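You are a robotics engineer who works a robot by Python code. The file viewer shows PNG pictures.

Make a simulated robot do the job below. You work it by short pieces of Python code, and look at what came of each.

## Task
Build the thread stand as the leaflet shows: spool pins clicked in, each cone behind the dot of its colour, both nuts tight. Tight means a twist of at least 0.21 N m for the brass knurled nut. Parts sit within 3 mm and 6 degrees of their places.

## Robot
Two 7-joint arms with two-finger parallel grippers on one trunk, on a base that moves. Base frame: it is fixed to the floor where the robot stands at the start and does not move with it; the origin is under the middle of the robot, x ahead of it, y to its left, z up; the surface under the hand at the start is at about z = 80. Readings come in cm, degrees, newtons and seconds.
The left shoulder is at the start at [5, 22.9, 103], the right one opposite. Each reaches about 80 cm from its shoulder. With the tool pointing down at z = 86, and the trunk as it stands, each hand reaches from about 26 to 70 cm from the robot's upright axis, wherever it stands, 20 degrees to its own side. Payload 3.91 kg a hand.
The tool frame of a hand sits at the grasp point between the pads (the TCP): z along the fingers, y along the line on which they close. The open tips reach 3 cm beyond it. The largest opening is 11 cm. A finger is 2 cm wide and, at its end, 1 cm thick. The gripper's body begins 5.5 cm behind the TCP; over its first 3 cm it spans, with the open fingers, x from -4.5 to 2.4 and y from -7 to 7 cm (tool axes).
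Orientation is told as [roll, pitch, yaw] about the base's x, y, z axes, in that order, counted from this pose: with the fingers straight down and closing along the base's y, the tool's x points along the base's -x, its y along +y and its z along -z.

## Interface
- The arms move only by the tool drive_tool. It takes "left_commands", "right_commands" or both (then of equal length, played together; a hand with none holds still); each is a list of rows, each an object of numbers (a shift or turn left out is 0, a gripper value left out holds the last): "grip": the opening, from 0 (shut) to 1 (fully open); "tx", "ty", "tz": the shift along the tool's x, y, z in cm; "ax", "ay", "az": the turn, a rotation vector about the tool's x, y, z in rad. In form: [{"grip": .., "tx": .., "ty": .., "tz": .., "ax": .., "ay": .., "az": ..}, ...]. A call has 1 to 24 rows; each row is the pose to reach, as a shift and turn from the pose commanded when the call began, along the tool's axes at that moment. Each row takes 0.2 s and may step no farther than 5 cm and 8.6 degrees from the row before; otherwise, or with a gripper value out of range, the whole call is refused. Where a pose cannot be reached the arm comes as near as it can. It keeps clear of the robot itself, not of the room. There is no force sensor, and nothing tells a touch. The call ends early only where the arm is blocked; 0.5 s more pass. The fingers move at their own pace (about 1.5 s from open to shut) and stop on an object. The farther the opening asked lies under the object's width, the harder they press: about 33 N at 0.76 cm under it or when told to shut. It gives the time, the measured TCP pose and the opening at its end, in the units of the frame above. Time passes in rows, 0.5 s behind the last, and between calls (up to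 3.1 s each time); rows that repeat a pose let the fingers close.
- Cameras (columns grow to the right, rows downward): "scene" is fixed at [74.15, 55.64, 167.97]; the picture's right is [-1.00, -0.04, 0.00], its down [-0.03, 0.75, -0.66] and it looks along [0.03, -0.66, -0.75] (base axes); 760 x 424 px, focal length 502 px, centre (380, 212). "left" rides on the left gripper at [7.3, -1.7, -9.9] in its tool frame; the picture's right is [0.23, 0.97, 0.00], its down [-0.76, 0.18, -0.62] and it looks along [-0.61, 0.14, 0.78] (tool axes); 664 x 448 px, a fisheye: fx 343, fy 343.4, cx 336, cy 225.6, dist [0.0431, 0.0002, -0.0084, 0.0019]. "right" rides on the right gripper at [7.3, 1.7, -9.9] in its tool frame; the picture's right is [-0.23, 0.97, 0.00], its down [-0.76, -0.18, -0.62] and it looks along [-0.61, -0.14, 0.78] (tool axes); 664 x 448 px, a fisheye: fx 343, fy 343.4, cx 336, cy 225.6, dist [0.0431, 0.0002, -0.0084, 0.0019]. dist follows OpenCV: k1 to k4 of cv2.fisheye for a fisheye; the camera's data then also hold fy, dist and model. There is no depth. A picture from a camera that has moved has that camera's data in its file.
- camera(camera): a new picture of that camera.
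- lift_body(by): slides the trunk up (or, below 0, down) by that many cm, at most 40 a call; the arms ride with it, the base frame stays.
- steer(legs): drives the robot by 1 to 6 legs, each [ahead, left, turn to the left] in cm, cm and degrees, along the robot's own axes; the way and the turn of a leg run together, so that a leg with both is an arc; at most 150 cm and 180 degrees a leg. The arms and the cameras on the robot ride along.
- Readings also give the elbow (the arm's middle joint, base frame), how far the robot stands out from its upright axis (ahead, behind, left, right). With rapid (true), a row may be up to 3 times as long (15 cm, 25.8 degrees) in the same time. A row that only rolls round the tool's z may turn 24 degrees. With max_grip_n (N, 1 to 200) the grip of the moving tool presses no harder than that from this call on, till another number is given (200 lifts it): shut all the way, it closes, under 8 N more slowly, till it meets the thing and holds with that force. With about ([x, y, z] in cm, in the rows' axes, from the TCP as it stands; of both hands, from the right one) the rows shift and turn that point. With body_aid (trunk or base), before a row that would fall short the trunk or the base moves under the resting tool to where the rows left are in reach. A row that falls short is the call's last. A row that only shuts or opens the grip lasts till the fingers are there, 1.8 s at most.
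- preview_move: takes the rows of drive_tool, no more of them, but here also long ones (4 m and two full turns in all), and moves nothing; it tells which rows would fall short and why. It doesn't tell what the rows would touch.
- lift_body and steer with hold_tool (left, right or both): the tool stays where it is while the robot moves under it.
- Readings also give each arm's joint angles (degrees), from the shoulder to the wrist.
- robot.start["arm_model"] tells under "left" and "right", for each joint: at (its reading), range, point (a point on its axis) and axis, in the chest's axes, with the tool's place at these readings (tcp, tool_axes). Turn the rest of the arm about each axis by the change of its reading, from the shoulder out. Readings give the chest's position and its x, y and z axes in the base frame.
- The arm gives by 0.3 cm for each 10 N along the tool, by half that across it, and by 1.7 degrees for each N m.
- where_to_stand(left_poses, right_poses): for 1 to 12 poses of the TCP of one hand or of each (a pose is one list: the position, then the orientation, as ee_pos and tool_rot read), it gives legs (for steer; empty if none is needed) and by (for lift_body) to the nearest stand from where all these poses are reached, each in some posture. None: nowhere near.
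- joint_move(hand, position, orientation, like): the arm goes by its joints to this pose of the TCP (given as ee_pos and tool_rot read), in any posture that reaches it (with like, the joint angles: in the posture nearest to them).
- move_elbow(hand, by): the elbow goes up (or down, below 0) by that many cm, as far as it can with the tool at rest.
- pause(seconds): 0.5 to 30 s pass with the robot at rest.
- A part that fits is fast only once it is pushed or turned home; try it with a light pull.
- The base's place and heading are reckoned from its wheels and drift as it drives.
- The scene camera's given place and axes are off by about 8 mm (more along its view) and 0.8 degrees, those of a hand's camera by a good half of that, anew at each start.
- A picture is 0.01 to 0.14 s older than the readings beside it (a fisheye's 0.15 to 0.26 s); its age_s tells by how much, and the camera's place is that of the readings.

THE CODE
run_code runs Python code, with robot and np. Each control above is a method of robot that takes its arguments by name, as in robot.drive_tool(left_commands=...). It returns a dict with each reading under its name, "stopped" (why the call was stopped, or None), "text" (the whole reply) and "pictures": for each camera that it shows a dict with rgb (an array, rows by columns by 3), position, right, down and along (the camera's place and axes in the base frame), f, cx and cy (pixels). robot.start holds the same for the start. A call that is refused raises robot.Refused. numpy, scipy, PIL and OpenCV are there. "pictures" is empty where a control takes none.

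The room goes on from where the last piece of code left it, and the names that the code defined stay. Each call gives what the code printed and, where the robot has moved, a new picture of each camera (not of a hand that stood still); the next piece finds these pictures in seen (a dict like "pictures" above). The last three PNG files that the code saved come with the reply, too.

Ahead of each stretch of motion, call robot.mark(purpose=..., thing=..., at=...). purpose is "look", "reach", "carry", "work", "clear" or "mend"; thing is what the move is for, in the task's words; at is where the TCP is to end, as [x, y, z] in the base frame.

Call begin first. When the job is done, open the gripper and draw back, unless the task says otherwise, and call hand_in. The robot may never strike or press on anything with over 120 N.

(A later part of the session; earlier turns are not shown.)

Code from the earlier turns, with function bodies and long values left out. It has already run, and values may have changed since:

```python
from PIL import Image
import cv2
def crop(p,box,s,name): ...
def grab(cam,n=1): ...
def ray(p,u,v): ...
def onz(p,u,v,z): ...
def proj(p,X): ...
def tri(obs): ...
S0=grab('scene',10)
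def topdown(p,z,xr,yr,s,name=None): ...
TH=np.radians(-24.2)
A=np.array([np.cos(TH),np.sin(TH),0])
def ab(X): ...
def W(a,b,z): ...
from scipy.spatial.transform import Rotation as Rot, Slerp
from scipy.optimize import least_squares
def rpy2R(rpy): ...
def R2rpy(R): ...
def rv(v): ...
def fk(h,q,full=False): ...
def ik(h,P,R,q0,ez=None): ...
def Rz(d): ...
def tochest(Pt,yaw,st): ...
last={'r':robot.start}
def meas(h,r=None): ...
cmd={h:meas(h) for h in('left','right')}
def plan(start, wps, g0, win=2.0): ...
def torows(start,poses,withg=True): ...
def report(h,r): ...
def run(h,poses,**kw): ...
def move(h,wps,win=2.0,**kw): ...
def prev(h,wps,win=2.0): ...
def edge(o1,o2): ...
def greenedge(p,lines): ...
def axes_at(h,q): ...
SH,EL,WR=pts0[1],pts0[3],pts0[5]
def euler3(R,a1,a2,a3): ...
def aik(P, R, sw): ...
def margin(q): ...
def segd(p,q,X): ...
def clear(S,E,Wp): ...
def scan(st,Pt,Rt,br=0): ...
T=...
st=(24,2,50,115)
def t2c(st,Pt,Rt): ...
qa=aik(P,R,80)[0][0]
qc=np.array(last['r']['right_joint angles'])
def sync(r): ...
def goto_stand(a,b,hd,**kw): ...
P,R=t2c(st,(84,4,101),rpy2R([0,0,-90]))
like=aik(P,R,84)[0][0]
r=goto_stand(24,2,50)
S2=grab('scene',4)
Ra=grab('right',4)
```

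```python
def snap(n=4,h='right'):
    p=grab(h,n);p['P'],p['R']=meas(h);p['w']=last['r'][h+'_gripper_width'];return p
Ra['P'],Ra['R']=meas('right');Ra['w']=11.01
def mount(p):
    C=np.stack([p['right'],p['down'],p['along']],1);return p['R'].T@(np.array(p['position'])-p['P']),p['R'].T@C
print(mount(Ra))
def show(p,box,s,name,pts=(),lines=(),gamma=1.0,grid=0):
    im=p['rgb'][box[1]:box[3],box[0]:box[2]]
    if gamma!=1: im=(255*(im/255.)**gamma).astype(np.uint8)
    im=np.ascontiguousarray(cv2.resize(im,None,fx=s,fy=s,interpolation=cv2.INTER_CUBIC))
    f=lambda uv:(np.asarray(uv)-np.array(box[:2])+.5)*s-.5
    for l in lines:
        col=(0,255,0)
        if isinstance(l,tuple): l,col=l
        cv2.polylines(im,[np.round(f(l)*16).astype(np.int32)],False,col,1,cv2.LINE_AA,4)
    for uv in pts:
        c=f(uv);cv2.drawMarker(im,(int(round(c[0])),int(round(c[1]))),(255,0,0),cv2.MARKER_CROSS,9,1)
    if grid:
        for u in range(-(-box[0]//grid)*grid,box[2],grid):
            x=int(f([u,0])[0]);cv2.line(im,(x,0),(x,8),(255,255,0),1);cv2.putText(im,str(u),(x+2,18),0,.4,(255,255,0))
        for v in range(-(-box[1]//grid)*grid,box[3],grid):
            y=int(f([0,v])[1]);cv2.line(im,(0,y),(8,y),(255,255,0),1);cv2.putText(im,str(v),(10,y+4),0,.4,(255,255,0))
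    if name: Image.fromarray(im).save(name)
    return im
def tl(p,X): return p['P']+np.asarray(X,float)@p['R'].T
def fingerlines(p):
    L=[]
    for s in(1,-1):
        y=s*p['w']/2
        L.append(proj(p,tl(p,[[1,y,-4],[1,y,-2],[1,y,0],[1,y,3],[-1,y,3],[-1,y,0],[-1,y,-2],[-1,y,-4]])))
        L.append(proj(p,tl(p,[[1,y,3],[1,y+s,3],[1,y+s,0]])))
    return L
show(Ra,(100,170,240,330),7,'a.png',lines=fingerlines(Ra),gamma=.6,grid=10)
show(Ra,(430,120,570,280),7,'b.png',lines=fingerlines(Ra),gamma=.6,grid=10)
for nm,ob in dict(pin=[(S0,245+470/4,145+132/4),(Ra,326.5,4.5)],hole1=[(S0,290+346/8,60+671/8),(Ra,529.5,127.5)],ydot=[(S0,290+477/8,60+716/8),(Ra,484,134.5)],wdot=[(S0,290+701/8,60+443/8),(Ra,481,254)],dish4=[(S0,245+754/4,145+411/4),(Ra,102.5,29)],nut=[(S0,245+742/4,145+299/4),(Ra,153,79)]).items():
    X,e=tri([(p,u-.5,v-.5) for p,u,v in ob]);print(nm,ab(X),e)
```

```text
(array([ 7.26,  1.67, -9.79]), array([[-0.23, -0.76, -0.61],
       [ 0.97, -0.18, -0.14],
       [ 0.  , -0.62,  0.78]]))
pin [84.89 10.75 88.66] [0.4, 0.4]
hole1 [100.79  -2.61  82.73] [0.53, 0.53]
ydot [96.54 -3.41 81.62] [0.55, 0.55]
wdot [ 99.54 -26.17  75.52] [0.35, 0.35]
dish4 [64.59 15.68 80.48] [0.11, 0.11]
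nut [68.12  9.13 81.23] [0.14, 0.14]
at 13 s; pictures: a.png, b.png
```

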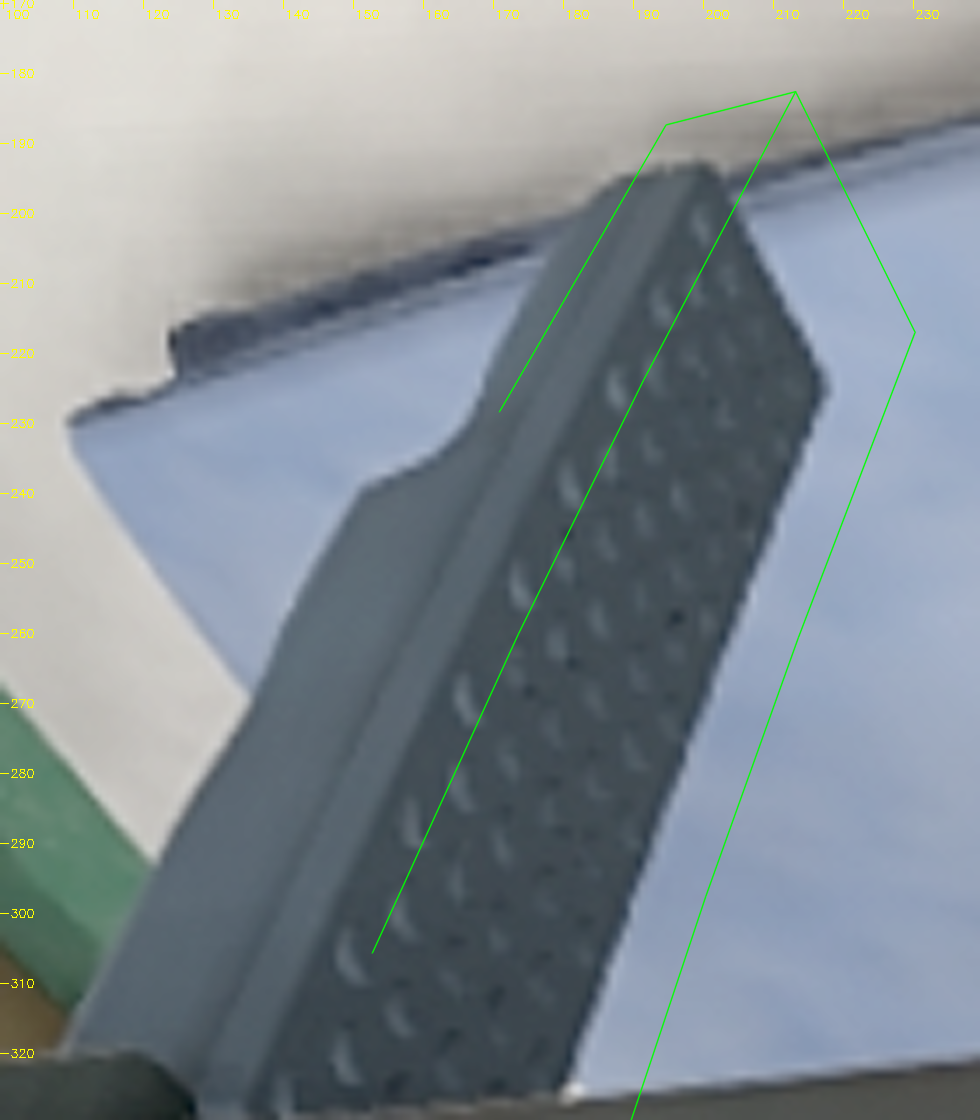

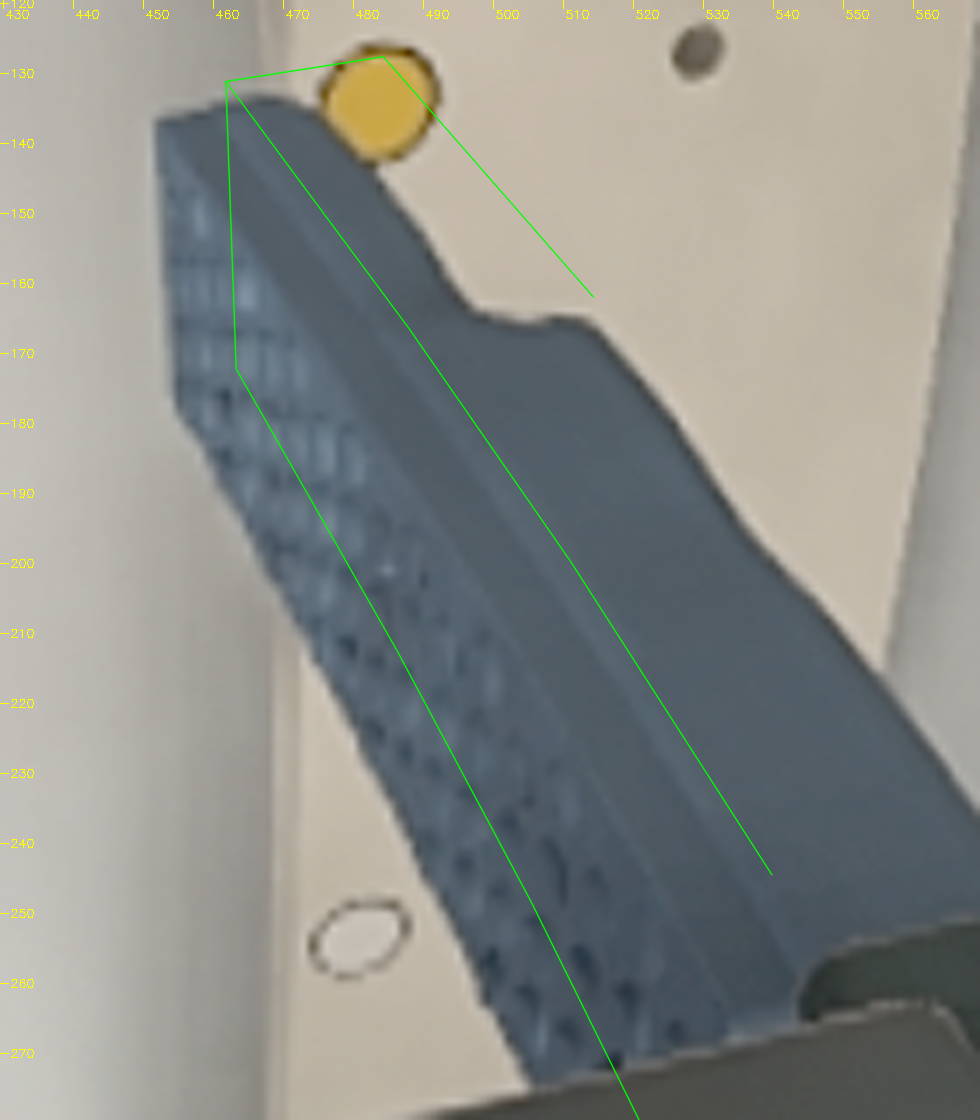

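```python
def RT(yaw,tilt=0): return Rz(np.degrees(TH)+yaw)@rpy2R([0,-tilt,0])
def mark(p,t,P): robot.mark(purpose=p,thing=t,at=[round(float(x),1) for x in P])
mark('reach','spool pin',W(85,10.8,88.5))
r=move('right',[dict(P=W(85,10.8,95),R=RT(-90),g=0.25,v=2.0)])
Rb=snap();print(mount(Rb))
show(Rb,(0,0,664,448),2,'a.png',grid=50)
show(Rb,(270,110,410,270),7,'b.png',lines=fingerlines(Rb),gamma=.6,grid=10)
```

```text
t=14.5 right abz=[85.08 10.87 95.03] rpy=[0.1, -0.1, -113.9] w=2.77 err(abz)=[0.08 0.07 0.03] erot=[-0.13 -0.05  0.3 ] q=[80.6, 70.1, -80.2, 94.4, -93.1, 91.3, -16.2] elbow=[ 74.81 -17.47 113.35] chest=[ 24.38   2.08 115.32] stop=None
(array([ 7.28,  1.72, -9.74]), array([[-0.23, -0.76, -0.61],
       [ 0.97, -0.18, -0.14],
       [ 0.  , -0.62,  0.78]]))
at 14 s; pictures: scene, right, a.png, b.png
```

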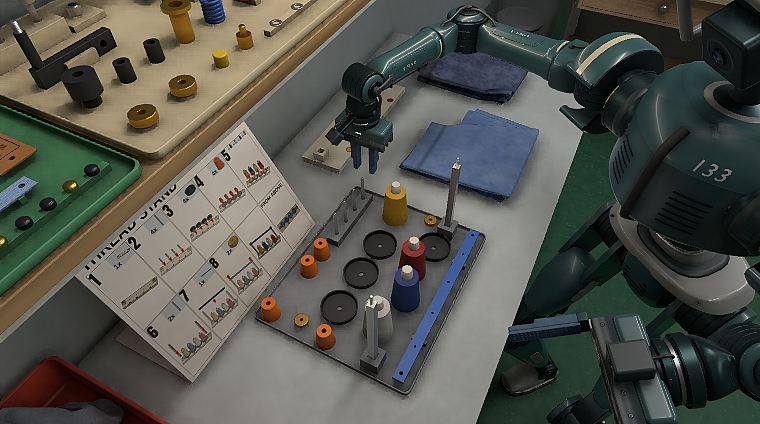

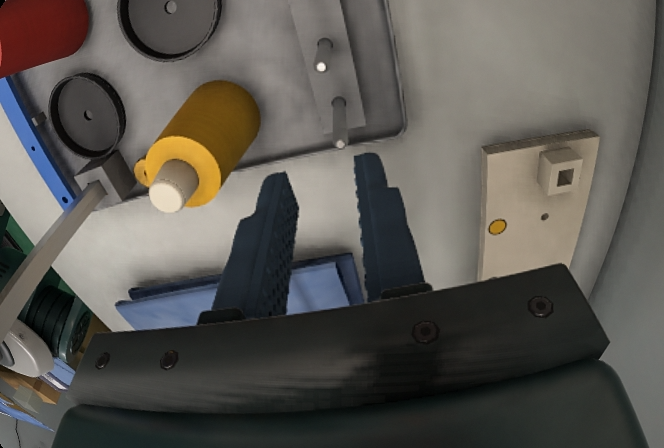

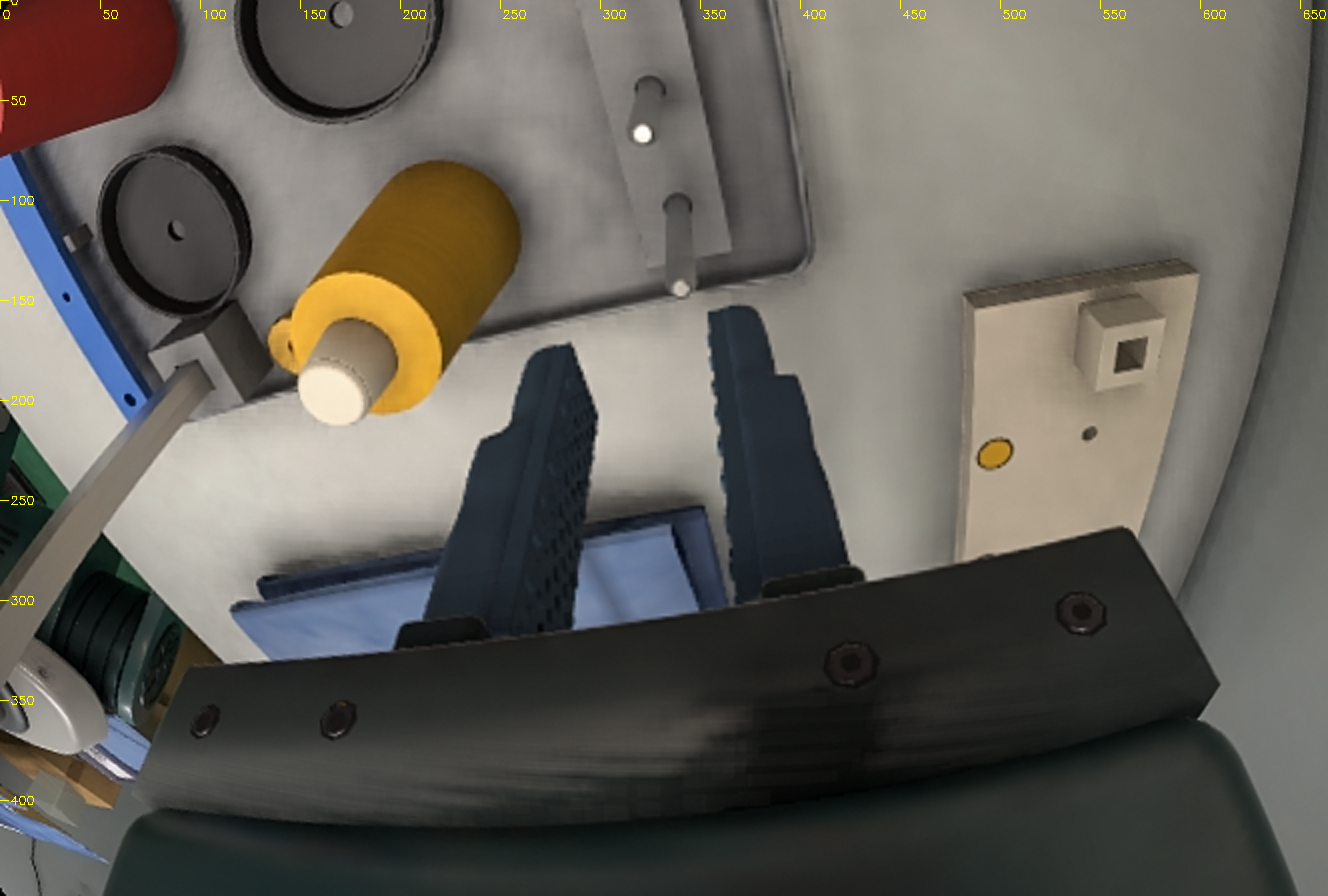

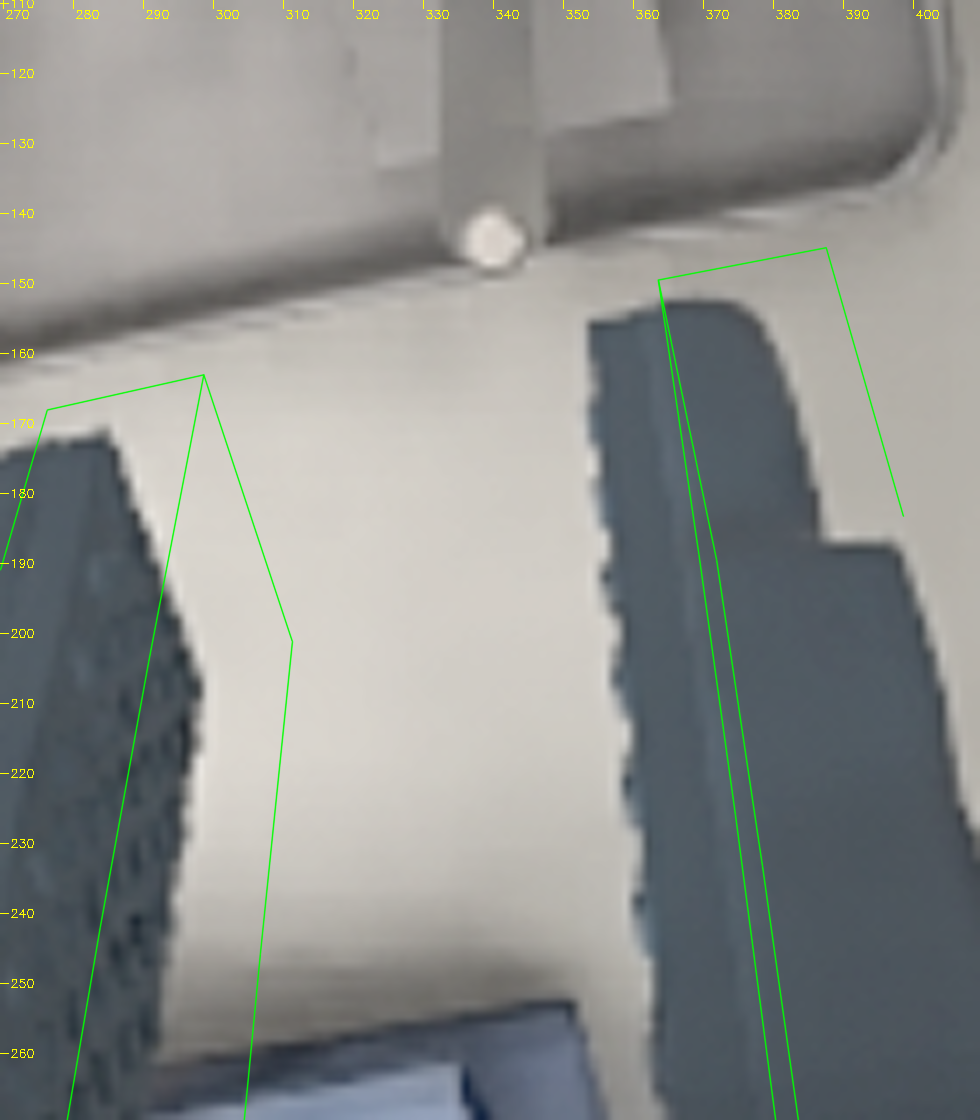

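```python
from scipy.ndimage import map_coordinates, gaussian_filter
def ell(p,u,v,r0,r1,n=40,it=2):
    im=p['rgb'].astype(float)
    for k in range(it):
        pts=[];rs=np.arange(r0,r1,.1)
        for a in np.linspace(0,2*np.pi,n,endpoint=False):
            xs=u+rs*np.cos(a);ys=v+rs*np.sin(a)
            c=np.stack([map_coordinates(im[...,j],[ys,xs],order=1,mode='nearest') for j in range(3)],1)
            g=np.linalg.norm(np.gradient(gaussian_filter(c,(6,0)),axis=0),axis=1);i=np.argmax(g);pts.append((xs[i],ys[i]))
        pts=np.array(pts)
        def f(x):
            d=pts-x[:2];M=np.array([[x[2],x[3]],[x[3],x[4]]]);e=d@M;nn=np.linalg.norm(e,axis=1);return (nn-1)/nn*np.linalg.norm(d,axis=1)
        rr=np.median(np.linalg.norm(pts-[u,v],axis=1));s=least_squares(f,[u,v,1/rr,0,1/rr],loss='soft_l1',f_scale=.25);u,v=s.x[:2]
    ax=1/np.linalg.eigvalsh(np.array([[s.x[2],s.x[3]],[s.x[3],s.x[4]]]))
    return np.array([u,v]),ax,np.median(np.abs(s.fun))
def tiles(items,name,hw=14,s=10,cols=5,gamma=.8):
    T_=[]
    for it in items:
        p,uv=it[0],it[1];u,v=int(round(uv[0])),int(round(uv[1]));q={'rgb':np.pad(p['rgb'],((hw,hw),(hw,hw),(0,0)))}
        im=show(q,(u,v,u+2*hw,v+2*hw),s,None,pts=[np.array(uv)+hw],gamma=gamma,lines=[l+hw for l in (it[3] if len(it)>3 else [])])
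        cv2.putText(im,f"{it[2]} {uv[0]:.1f},{uv[1]:.1f}",(3,14),0,.45,(0,255,255));T_.append(im)
    while len(T_)%cols: T_.append(T_[0]*0)
    Image.fromarray(np.vstack([np.hstack(T_[i:i+cols]) for i in range(0,len(T_),cols)])).save(name)
OBS=[];PICS={'a':Ra,'b':Rb};its=[]
for k,nm,u,v,r0,r1 in[('a','h1',529,127,2,7),('a','ydot',484,134,6,12),('a','d4',102.5,29,2,7),('a','pin1',326,4.5,2,5.5),('a','barh',47,62.5,1,4),
                      ('b','h1',544.5,216.5,2,7),('b','ydot',497,226.5,6,12),('b','d4',88,115,2,7),('b','pin1',340,143.5,2,6.5),('b','barh',33,148,1,4),('b','pin2',321,66.5,2,6.5)]:
    c,ax,e=ell(PICS[k],u,v,r0,r1);print(k,nm,c,ax,round(e,2));OBS.append((k,nm,c,.3));its.append((PICS[k],c,k+nm))
for k,nm,u,v in[('a','pc1',573.5,45.5),('b','pc1',599,136.5),('a','pc2',467,55.5),('b','pc2',486,153),('a','sc1',557,91),('b','sc1',574,191),('a','cloth',110,229.5),('b','cloth',115,303.5)]:
    its.append((PICS[k],np.array([u,v]),k+nm))
tiles(its,'a.png')
```

```text
a h1 [529.24 126.94] [4.22 3.39] 0.05
a ydot [484.32 133.72] [8.57 8.3 ] 0.27
a d4 [101.99  28.59] [4.15 3.88] 0.26
a pin1 [326.28   4.18] [3.53 3.45] 0.08
a barh [46.85 62.41] [2.18 1.81] 0.04
b h1 [544.38 216.31] [4.2  3.03] 0.08
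b ydot [497.05 226.5 ] [10.02  7.3 ] 0.12
b d4 [ 87.53 114.72] [4.84 4.03] 0.18
b pin1 [339.79 143.86] [3.84 3.69] 0.11
b barh [ 32.84 148.17] [2.31 1.76] 0.09
b pin2 [320.82  66.54] [4.41 4.25] 0.11
at 14 s; pictures: a.png
```

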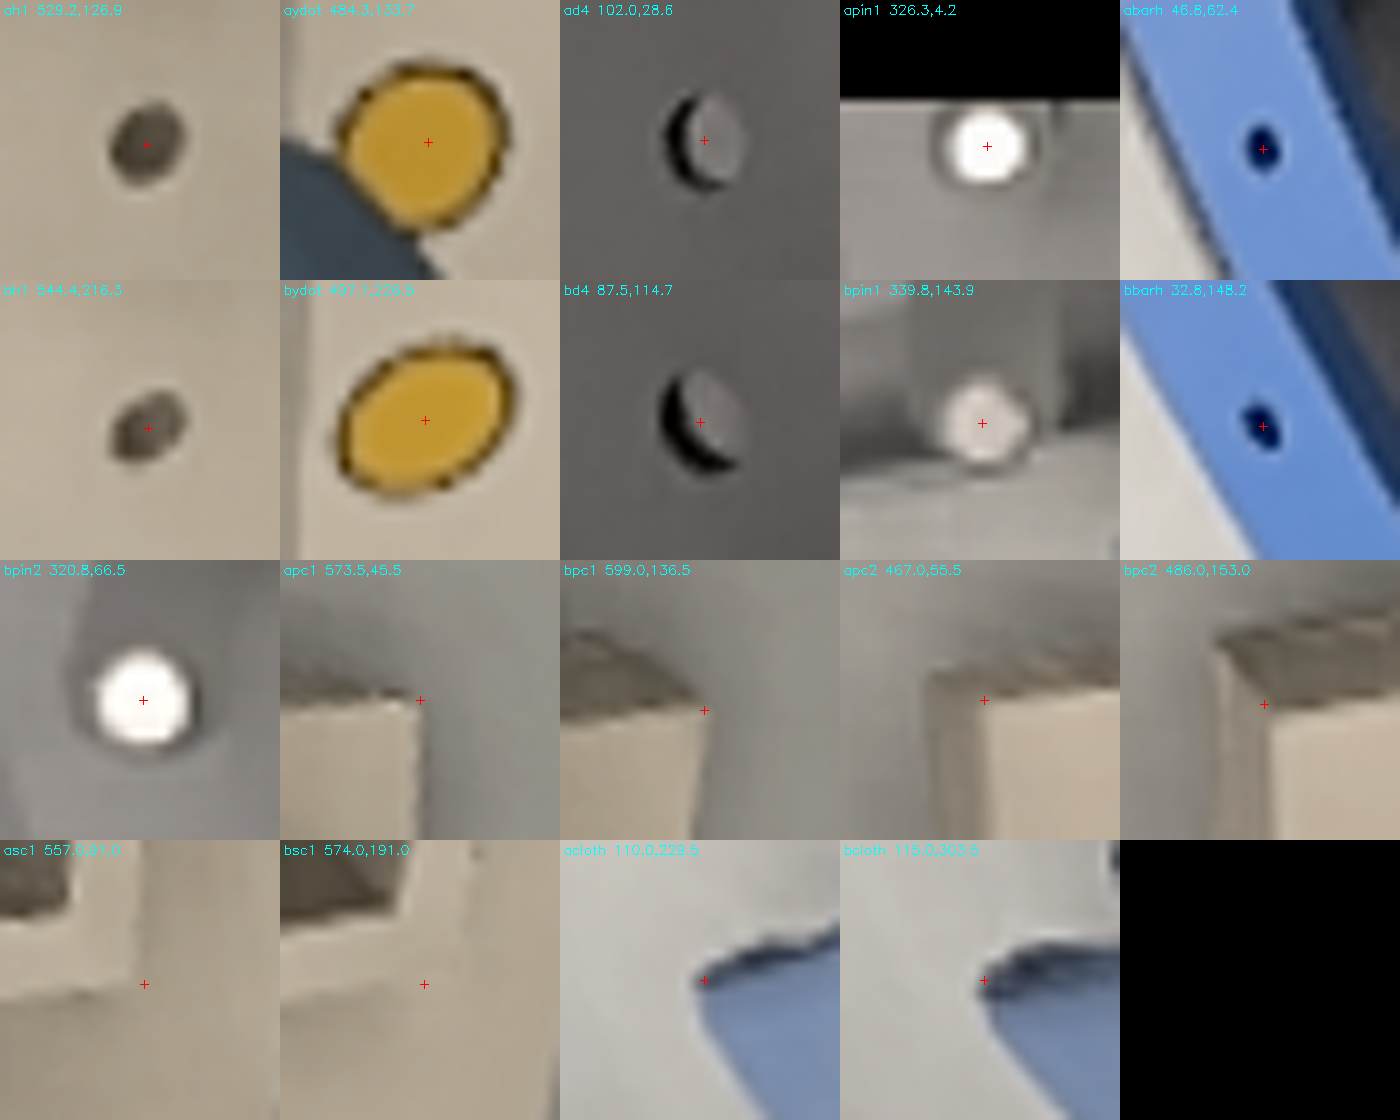

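```python
def orth(M): U,_,Vt=np.linalg.svd(M);return U@Vt
MT0=np.array([7.3,1.7,-9.85]);MR0=orth(np.array([[-.2283,.9736,0],[-.76,-.1781,-.625],[-.6086,-.1427,.7805]]).T)
def toolpose(p):
    if 'tP' not in p:
        C=orth(np.stack([p['right'],p['down'],p['along']],1));R=C@MR0.T;p['tR']=R;p['tP']=np.array(p['position'])-R@MT0
    return p['tP'],p['tR']
CAL=np.zeros(6)
def cam(p,cal=None,tool=False,d=None):
    cal=CAL if cal is None else cal
    P,R=(np.zeros(3),np.eye(3)) if tool else toolpose(p)
    if d is not None: P=P+d[:3];R=rv(d[3:])@R
    C=R@rv(cal[3:])@MR0;q=dict(p);q.update(position=P+R@(MT0+cal[:3]),right=C[:,0],down=C[:,1],along=C[:,2]);q['P'],q['R']=P,R
    return q
for k,nm,u,v in[('a','pc1',573.3,45.3),('b','pc1',599.5,135.3),('a','pc2',467.2,56.0),('b','pc2',486.5,153.3),('a','cloth',109.2,230.2),('b','cloth',114.3,304.5)]:
    OBS.append((k,nm,np.array([u,v]),.7))
# finger corners: picture, side, x sign, pixel
FOB=[('a',-1,1,200.7,192.4),('a',-1,-1,218.0,225.0),('a',1,1,451.7,136.6),('a',1,-1,454.6,177.4),('b',-1,1,285.0,170.8),('b',-1,-1,298.5,207.0),('b',1,1,353.4,155.8)]
PTS={};PRI={}
def ba(verbose=True,sp=.02,sr=.0005):
    global CAL,FG
    ks=sorted({o[0] for o in OBS});names=sorted({o[1] for o in OBS if sum(x[1]==o[1] for x in OBS)>1})
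    X0=[PTS[n] if n in PTS else tri([(cam(PICS[k]),*c) for k,nm,c,s in OBS if nm==n])[0] for n in names]
    def f(x,det=False):
        cal=x[:6];fg=x[6:9];D=x[9:9+6*len(ks)].reshape(-1,6);X=dict(zip(names,x[9+6*len(ks):].reshape(-1,3)))
        cs={k:cam(PICS[k],cal,d=D[i]) for i,k in enumerate(ks)};e=[];lab=[]
        for k,nm,c,s in OBS:
            if nm in X: e.append((proj(cs[k],X[nm])-c)/s);lab.append((k,nm,s))
        ct=cam(Ra,cal,tool=True)
        for k,sd,sx,u,v in FOB: e.append((proj(ct,[sx*fg[0],sd*(PICS[k]['w']/2+fg[1]),fg[2]])-[u,v])/.6);lab.append((k,f'f{sd}{sx}',.6))
        if det: return [(l[0],l[1],(ee*l[2]).round(2).tolist()) for l,ee in zip(lab,e)]
        ex=[(X[n][2]-z)/s for n,(z,s) in PRI.items() if n in X]
        return np.concatenate(e+[cal[:3]/.35,cal[3:]/.006,(fg-[1,0,3])/[.06,.04,.06],(D/([sp]*3+[sr]*3)).ravel(),ex])
    s=least_squares(f,np.concatenate([CAL,[1,0,3],np.zeros(6*len(ks)),np.ravel(X0)]),loss='soft_l1',f_scale=2,x_scale='jac')
    sd=np.sqrt(np.diag(np.linalg.inv(s.jac.T@s.jac)));CAL=s.x[:6];FG=s.x[6:9];o=9+6*len(ks)
    print('cal',CAL[:3],np.degrees(CAL[3:]),'sd',sd[:3],np.degrees(sd[3:6]),'finger',FG,'cost',round(s.cost,1))
    for i,n in enumerate(names):
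        PTS[n]=s.x[o+3*i:o+3*i+3]
        if verbose: print(' ',n,ab(PTS[n]),sd[o+3*i:o+3*i+3])
    if verbose: print([d for d in f(s.x,True) if max(map(abs,d[2]))>.5])
ba()
for p in(Ra,Rb): P,R=toolpose(p);print(P-p['P'],np.degrees(Rot.from_matrix(R@p['R'].T).as_rotvec()),R2rpy(R))
c=cam(Rb)
for nm in('pin1',): print(ab(PTS[nm]))
print('pin2',ab(onz(c,320.82,66.54,PTS['pin1'][2])))
L=[proj(c,[PTS['pin1']+[dx,dy,-t] for t in np.linspace(0,6.5,8)]) for dx,dy in[(A[0]*.3,A[1]*.3),(-A[0]*.3,-A[1]*.3)]]
show(Rb,(290,20,400,160),8,'a.png',lines=L,grid=10)
```

```text
cal [0.01 0.53 0.31] [-0.19  0.19  0.33] sd [0.06 0.08 0.09] [0.25 0.22 0.18] finger [0.97 0.07 2.99] cost 8.0
  barh [59.09 15.78 82.28] [0.17 0.12 0.21]
  cloth [55.42 -3.94 82.99] [0.51 0.15 0.38]
  d4 [65.71 15.9  80.68] [0.14 0.11 0.21]
  h1 [102.59  -3.16  81.3 ] [0.11 0.16 0.21]
  pc1 [107.32   4.67  81.27] [0.19 0.22 0.33]
  pc2 [96.44  4.47 81.05] [0.1  0.17 0.3 ]
  pin1 [85.85 11.05 88.74] [0.04 0.05 0.13]
  ydot [97.56 -3.04 81.53] [0.1  0.14 0.19]
[('a', 'f-11', [-0.3, -0.66]), ('b', 'f-1-1', [0.26, 0.58])]
[-0.04 -0.   -0.07] [0.17 0.01 0.05] [   0.13    0.16 -113.85]
[ 0.01 -0.01 -0.12] [0.14 0.04 0.06] [   0.01    0.01 -113.84]
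[85.85 11.05 88.74]
pin2 [85.88 15.05 88.74]
at 14 s; pictures: a.png
```

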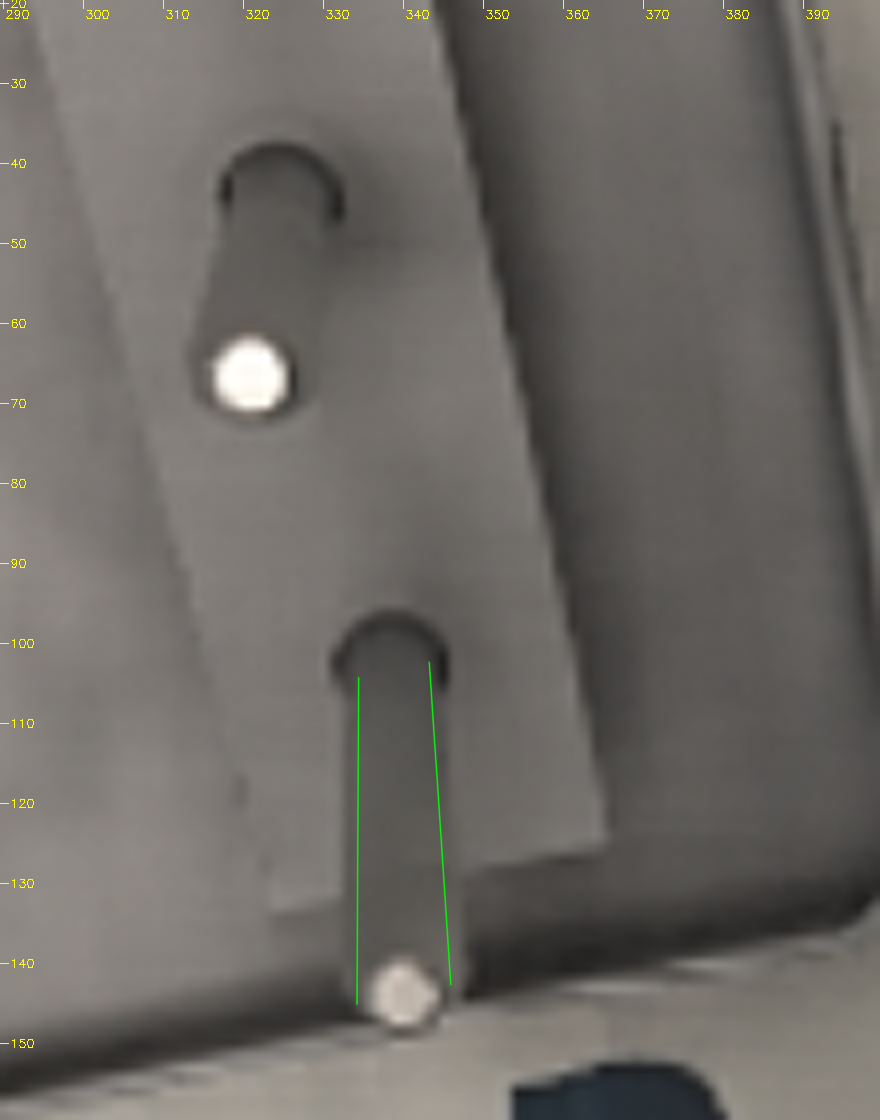

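```python
def fix(p): cmd['right']=(toolpose(p)[0].copy(),toolpose(p)[1].copy())
def hold(g,n=1,**kw):
    P,R=cmd['right'];return run('right',[(P,R,g)]*n,**kw)
def xy(X,z): return np.array([X[0],X[1],z])
fix(Rb)
r=move('right',[dict(P=xy(PTS['pin1'],93),R=RT(-90),g=0.2,v=1.5),dict(P=xy(PTS['pin1'],88.5),v=1.5)])
Rc=snap();print(ab(toolpose(Rc)[0]),R2rpy(toolpose(Rc)[1]))
c=cam(Rc);show(Rc,(0,0,664,448),2,'a.png',pts=[proj(c,X) for X in PTS.values()],grid=50)
show(Rc,(260,100,400,280),6,'b.png',lines=fingerlines(c)+[proj(c,tl(c,[[0,0,t] for t in np.linspace(0,7,8)]))],gamma=.6,grid=10)
```

```text
t=16.3 right abz=[85.74 10.99 88.7 ] rpy=[0.1, -0.1, -114.4] w=2.19 err(abz)=[-0.11 -0.06  0.2 ] erot=[-0.13 -0.05 -0.2 ] q=[73.8, 68.1, -82.5, 90.5, -96.1, 82.6, -17.2] elbow=[ 75.09 -16.76 111.85] chest=[ 24.38   2.08 115.32] stop=None
[85.63 11.03 88.56] [  -0.1     0.   -114.32]
at 16 s; pictures: scene, right, a.png, b.png
```

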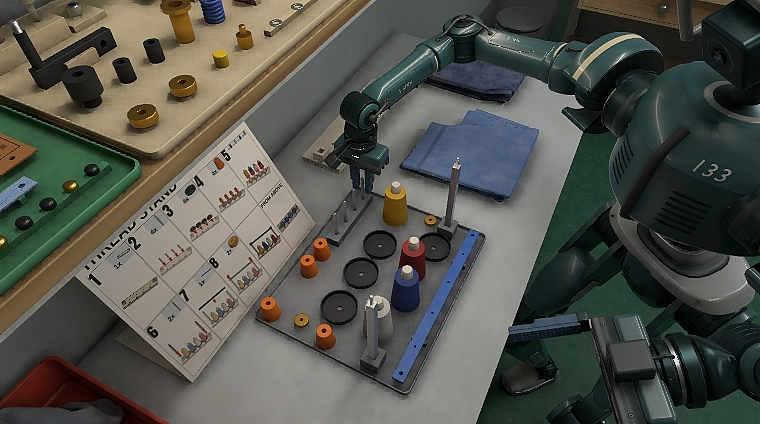

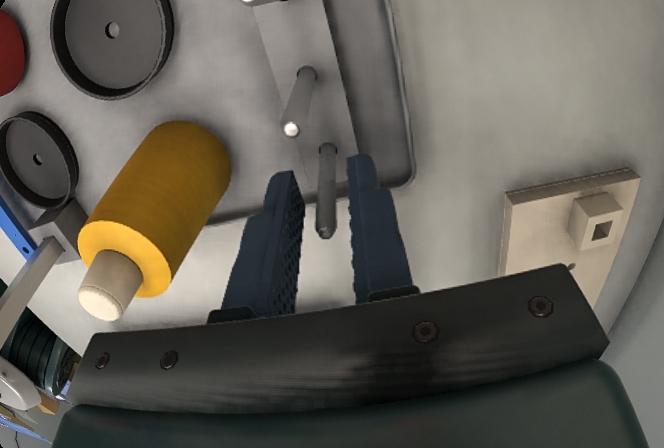

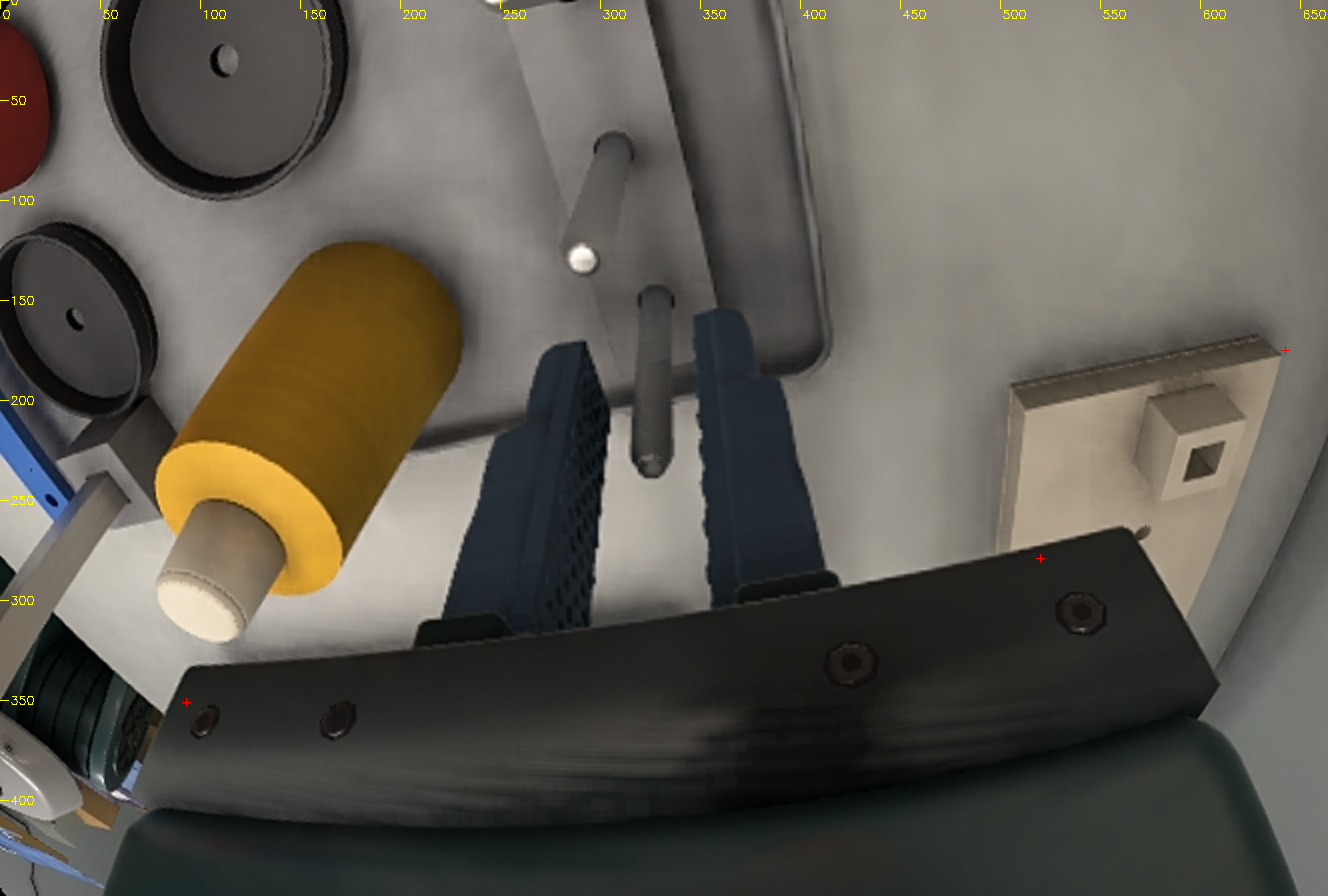

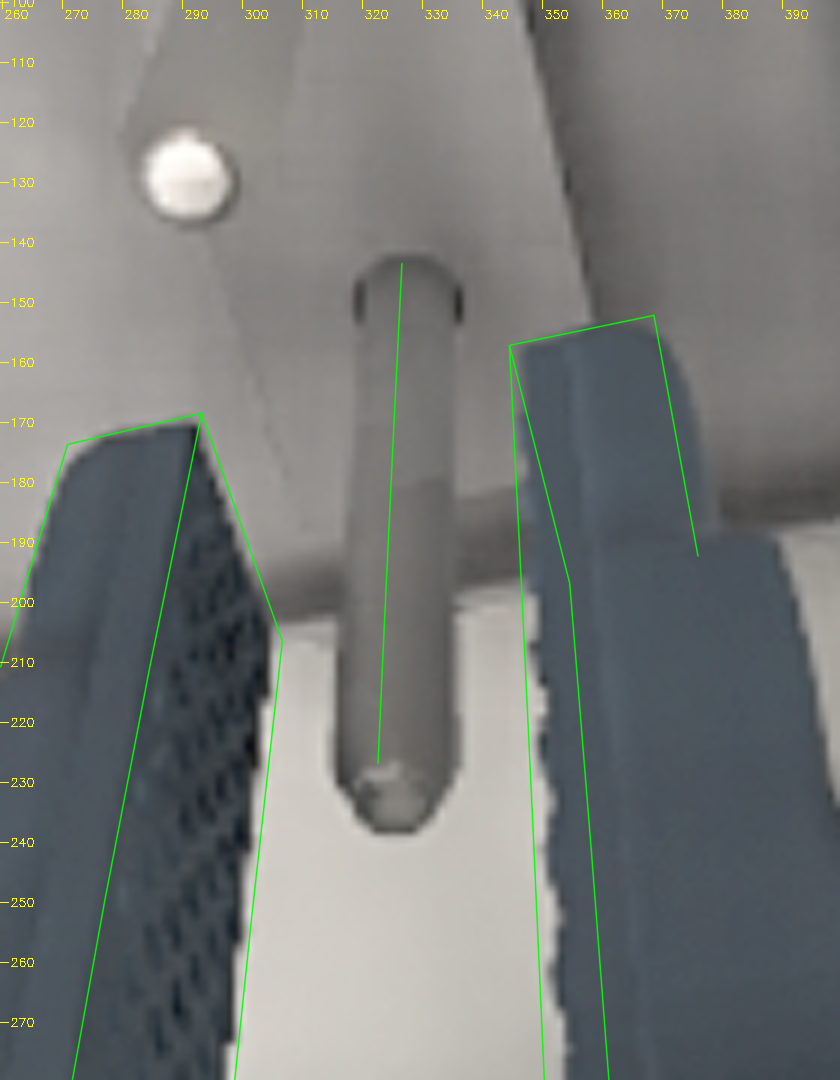

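```python
PICS['c']=Rc;its=[]
def add(k,nm,u,v,r0=None,r1=None,s=.3):
    c=np.array([u,v],float)
    if r0: c,ax,e=ell(PICS[k],u,v,r0,r1);print(k,nm,c,ax,round(e,2))
    OBS[:]=[o for o in OBS if (o[0],o[1])!=(k,nm)];OBS.append((k,nm,c,s));its.append((PICS[k],c,k+nm));return c
add('c','pin2',290.7,129.5,4,9);add('c','pin1',324.8,232.6,s=.6);add('c','d4',37.5,159.5,2,8,s=.5);add('c','d2',112,30,4,11,s=.5);add('b','d2',170.5,6.5,3,8.5,s=.5)
add('c','pc1',640.3,176.5,s=.7);add('c','pc2',512,204.3,s=.7);add('c','barh2',25.5,249.5,1.5,5);add('b','barh2',64.5,199.5,1.5,5)
FOB+=[('c',-1,1,292.2,170.2),('c',-1,-1,305.0,205.3),('c',1,1,345.6,157.0)]
tiles(its,'a.png');ba(sp=.04,sr=.001)
c=cam(Rc);print('pin in tool',c['R'].T@(PTS['pin1']-c['P']))
```

```text
c pin2 [290.68 129.2 ] [6.73 6.16] 0.14
c d4 [ 37.05 159.37] [6.09 3.69] 0.1
c d2 [111.78  29.73] [7.3  6.82] 0.41
b d2 [171.12   6.65] [5.95 4.92] 0.11
c barh2 [ 25.34 249.64] [3.78 2.17] 0.07
b barh2 [ 64.54 199.48] [3.59 2.38] 0.05
cal [0.02 0.6  0.37] [0.04 0.01 0.45] sd [0.06 0.07 0.09] [0.22 0.22 0.18] finger [0.97 0.06 2.99] cost 15.5
  barh [59.27 15.75 82.56] [0.21 0.13 0.23]
  barh2 [59.34 10.05 82.66] [0.29 0.1  0.23]
  cloth [55.61 -3.77 83.37] [0.53 0.15 0.38]
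  d2 [76.75 20.47 81.3 ] [0.14 0.11 0.28]
  d4 [65.87 15.85 81.01] [0.14 0.09 0.19]
  h1 [102.36  -3.14  81.43] [0.11 0.18 0.22]
  pc1 [107.11   4.6   81.3 ] [0.14 0.18 0.22]
  pc2 [96.18  4.51 81.4 ] [0.08 0.14 0.21]
  pin1 [85.81 11.03 88.84] [0.04 0.05 0.12]
  pin2 [85.86 15.01 88.93] [0.05 0.05 0.17]
  ydot [97.37 -3.01 81.69] [0.09 0.16 0.21]
[('a', 'pc2', [-0.64, -0.04]), ('b', 'pc2', [0.17, 0.62]), ('a', 'f-11', [-0.18, -0.63]), ('a', 'f-1-1', [0.11, -0.72]), ('b', 'f11', [-0.57, 0.24]), ('c', 'f-11', [-0.4, -0.8]), ('c', 'f-1-1', [-0.0, 0.73])]
pin in tool [-0.    0.17 -0.28]
at 16 s; pictures: a.png
```

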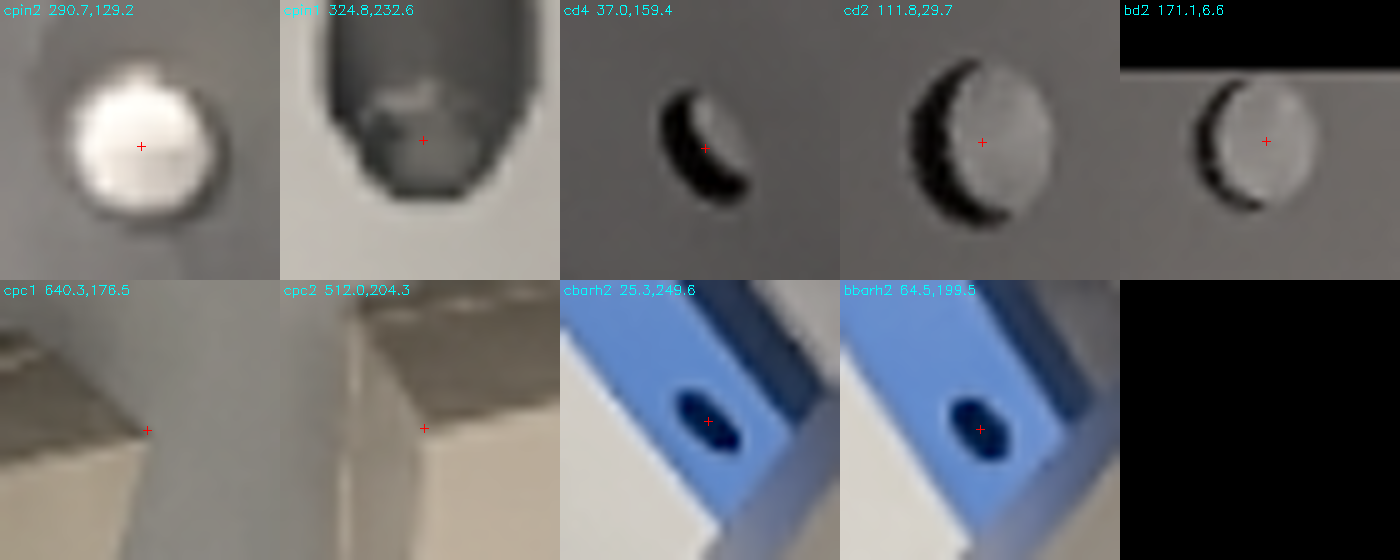

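```python
for a,b in[(102.4,-27),(104,-27),(105,-10),(106,-10),(107,-10),(108,-10),(110,-10),(106,5),(108,5),(106,-25),(108,-25)]:
    r=robot.where_to_stand(right_poses=[[float(x) for x in W(a,b,89)]+[0,0,-114.2]])
    l=r.get('legs');print(a,b,r['text'].replace('\n',' '),(Rz(50.2)@[*l[0][:2],0])[:2]+[24,2.2] if l else None)
fix(Rc);P,R=cmd['right']
P1=P+R@[0,.13,0]
r=run('right',[(P1,R,0.1),(P1,R,0.0),(P1,R,0.0),(P1,R,0.0)])
mark('carry','spool pin',xy(PTS['h1'],88))
r=move('right',[dict(P=P1+[0,0,3],v=1.0),dict(P=P1+[0,0,5.5],v=2),dict(P=W(98,0,94),v=3)])
Rd=snap();PICS['d']=Rd;c=cam(Rd);show(Rd,(0,0,664,448),2,'a.png',pts=[proj(c,X) for X in PTS.values()],grid=50)
show(Rd,(270,100,390,260),7,'b.png',lines=fingerlines(c)+[proj(c,tl(c,[[0,0,t] for t in np.linspace(0,8,9)]))],gamma=.6,grid=10)
```

```text
102.4 -27 legs: [[-22.5, -15.0, 0.0], [0.0, 0.0, 30.0]] by: 0.0 [ 21.12 -24.69]
104 -27 legs: None by: None None
105 -10 legs: None by: None None
106 -10 legs: None by: None None
107 -10 legs: None by: None None
108 -10 legs: None by: None None
110 -10 legs: [[90.0, -97.5, 0.0], [0.0, 0.0, -60.0]] by: 0.0 [156.52   8.93]
106 5 legs: None by: None None
108 5 legs: None by: None None
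106 -25 legs: None by: None None
108 -25 legs: None by: None None
t=17.4 right abz=[85.84 11.04 88.63] rpy=[0.1, -0.1, -114.4] w=0.67 err(abz)=[0.08 0.01 0.07] erot=[-0.18 -0.14 -0.08] q=[73.8, 68.1, -82.5, 90.4, -96.1, 82.6, -17.3] elbow=[ 74.99 -16.48 111.81] chest=[ 24.38   2.09 115.32] stop=None
t=20.2 right abz=[98.04 -0.   94.11] rpy=[0.0, -0.1, -114.3] w=0.67 err(abz)=[ 0.04 -0.    0.11] erot=[-0.14 -0.05  0.02] q=[79.0, 72.5, -79.1, 64.7, -93.2, 89.1, -47.7] elbow=[ 74.65 -18.77 113.65] chest=[ 24.38   2.21 115.51] stop=None
at 20 s; pictures: scene, right, a.png, b.png
```

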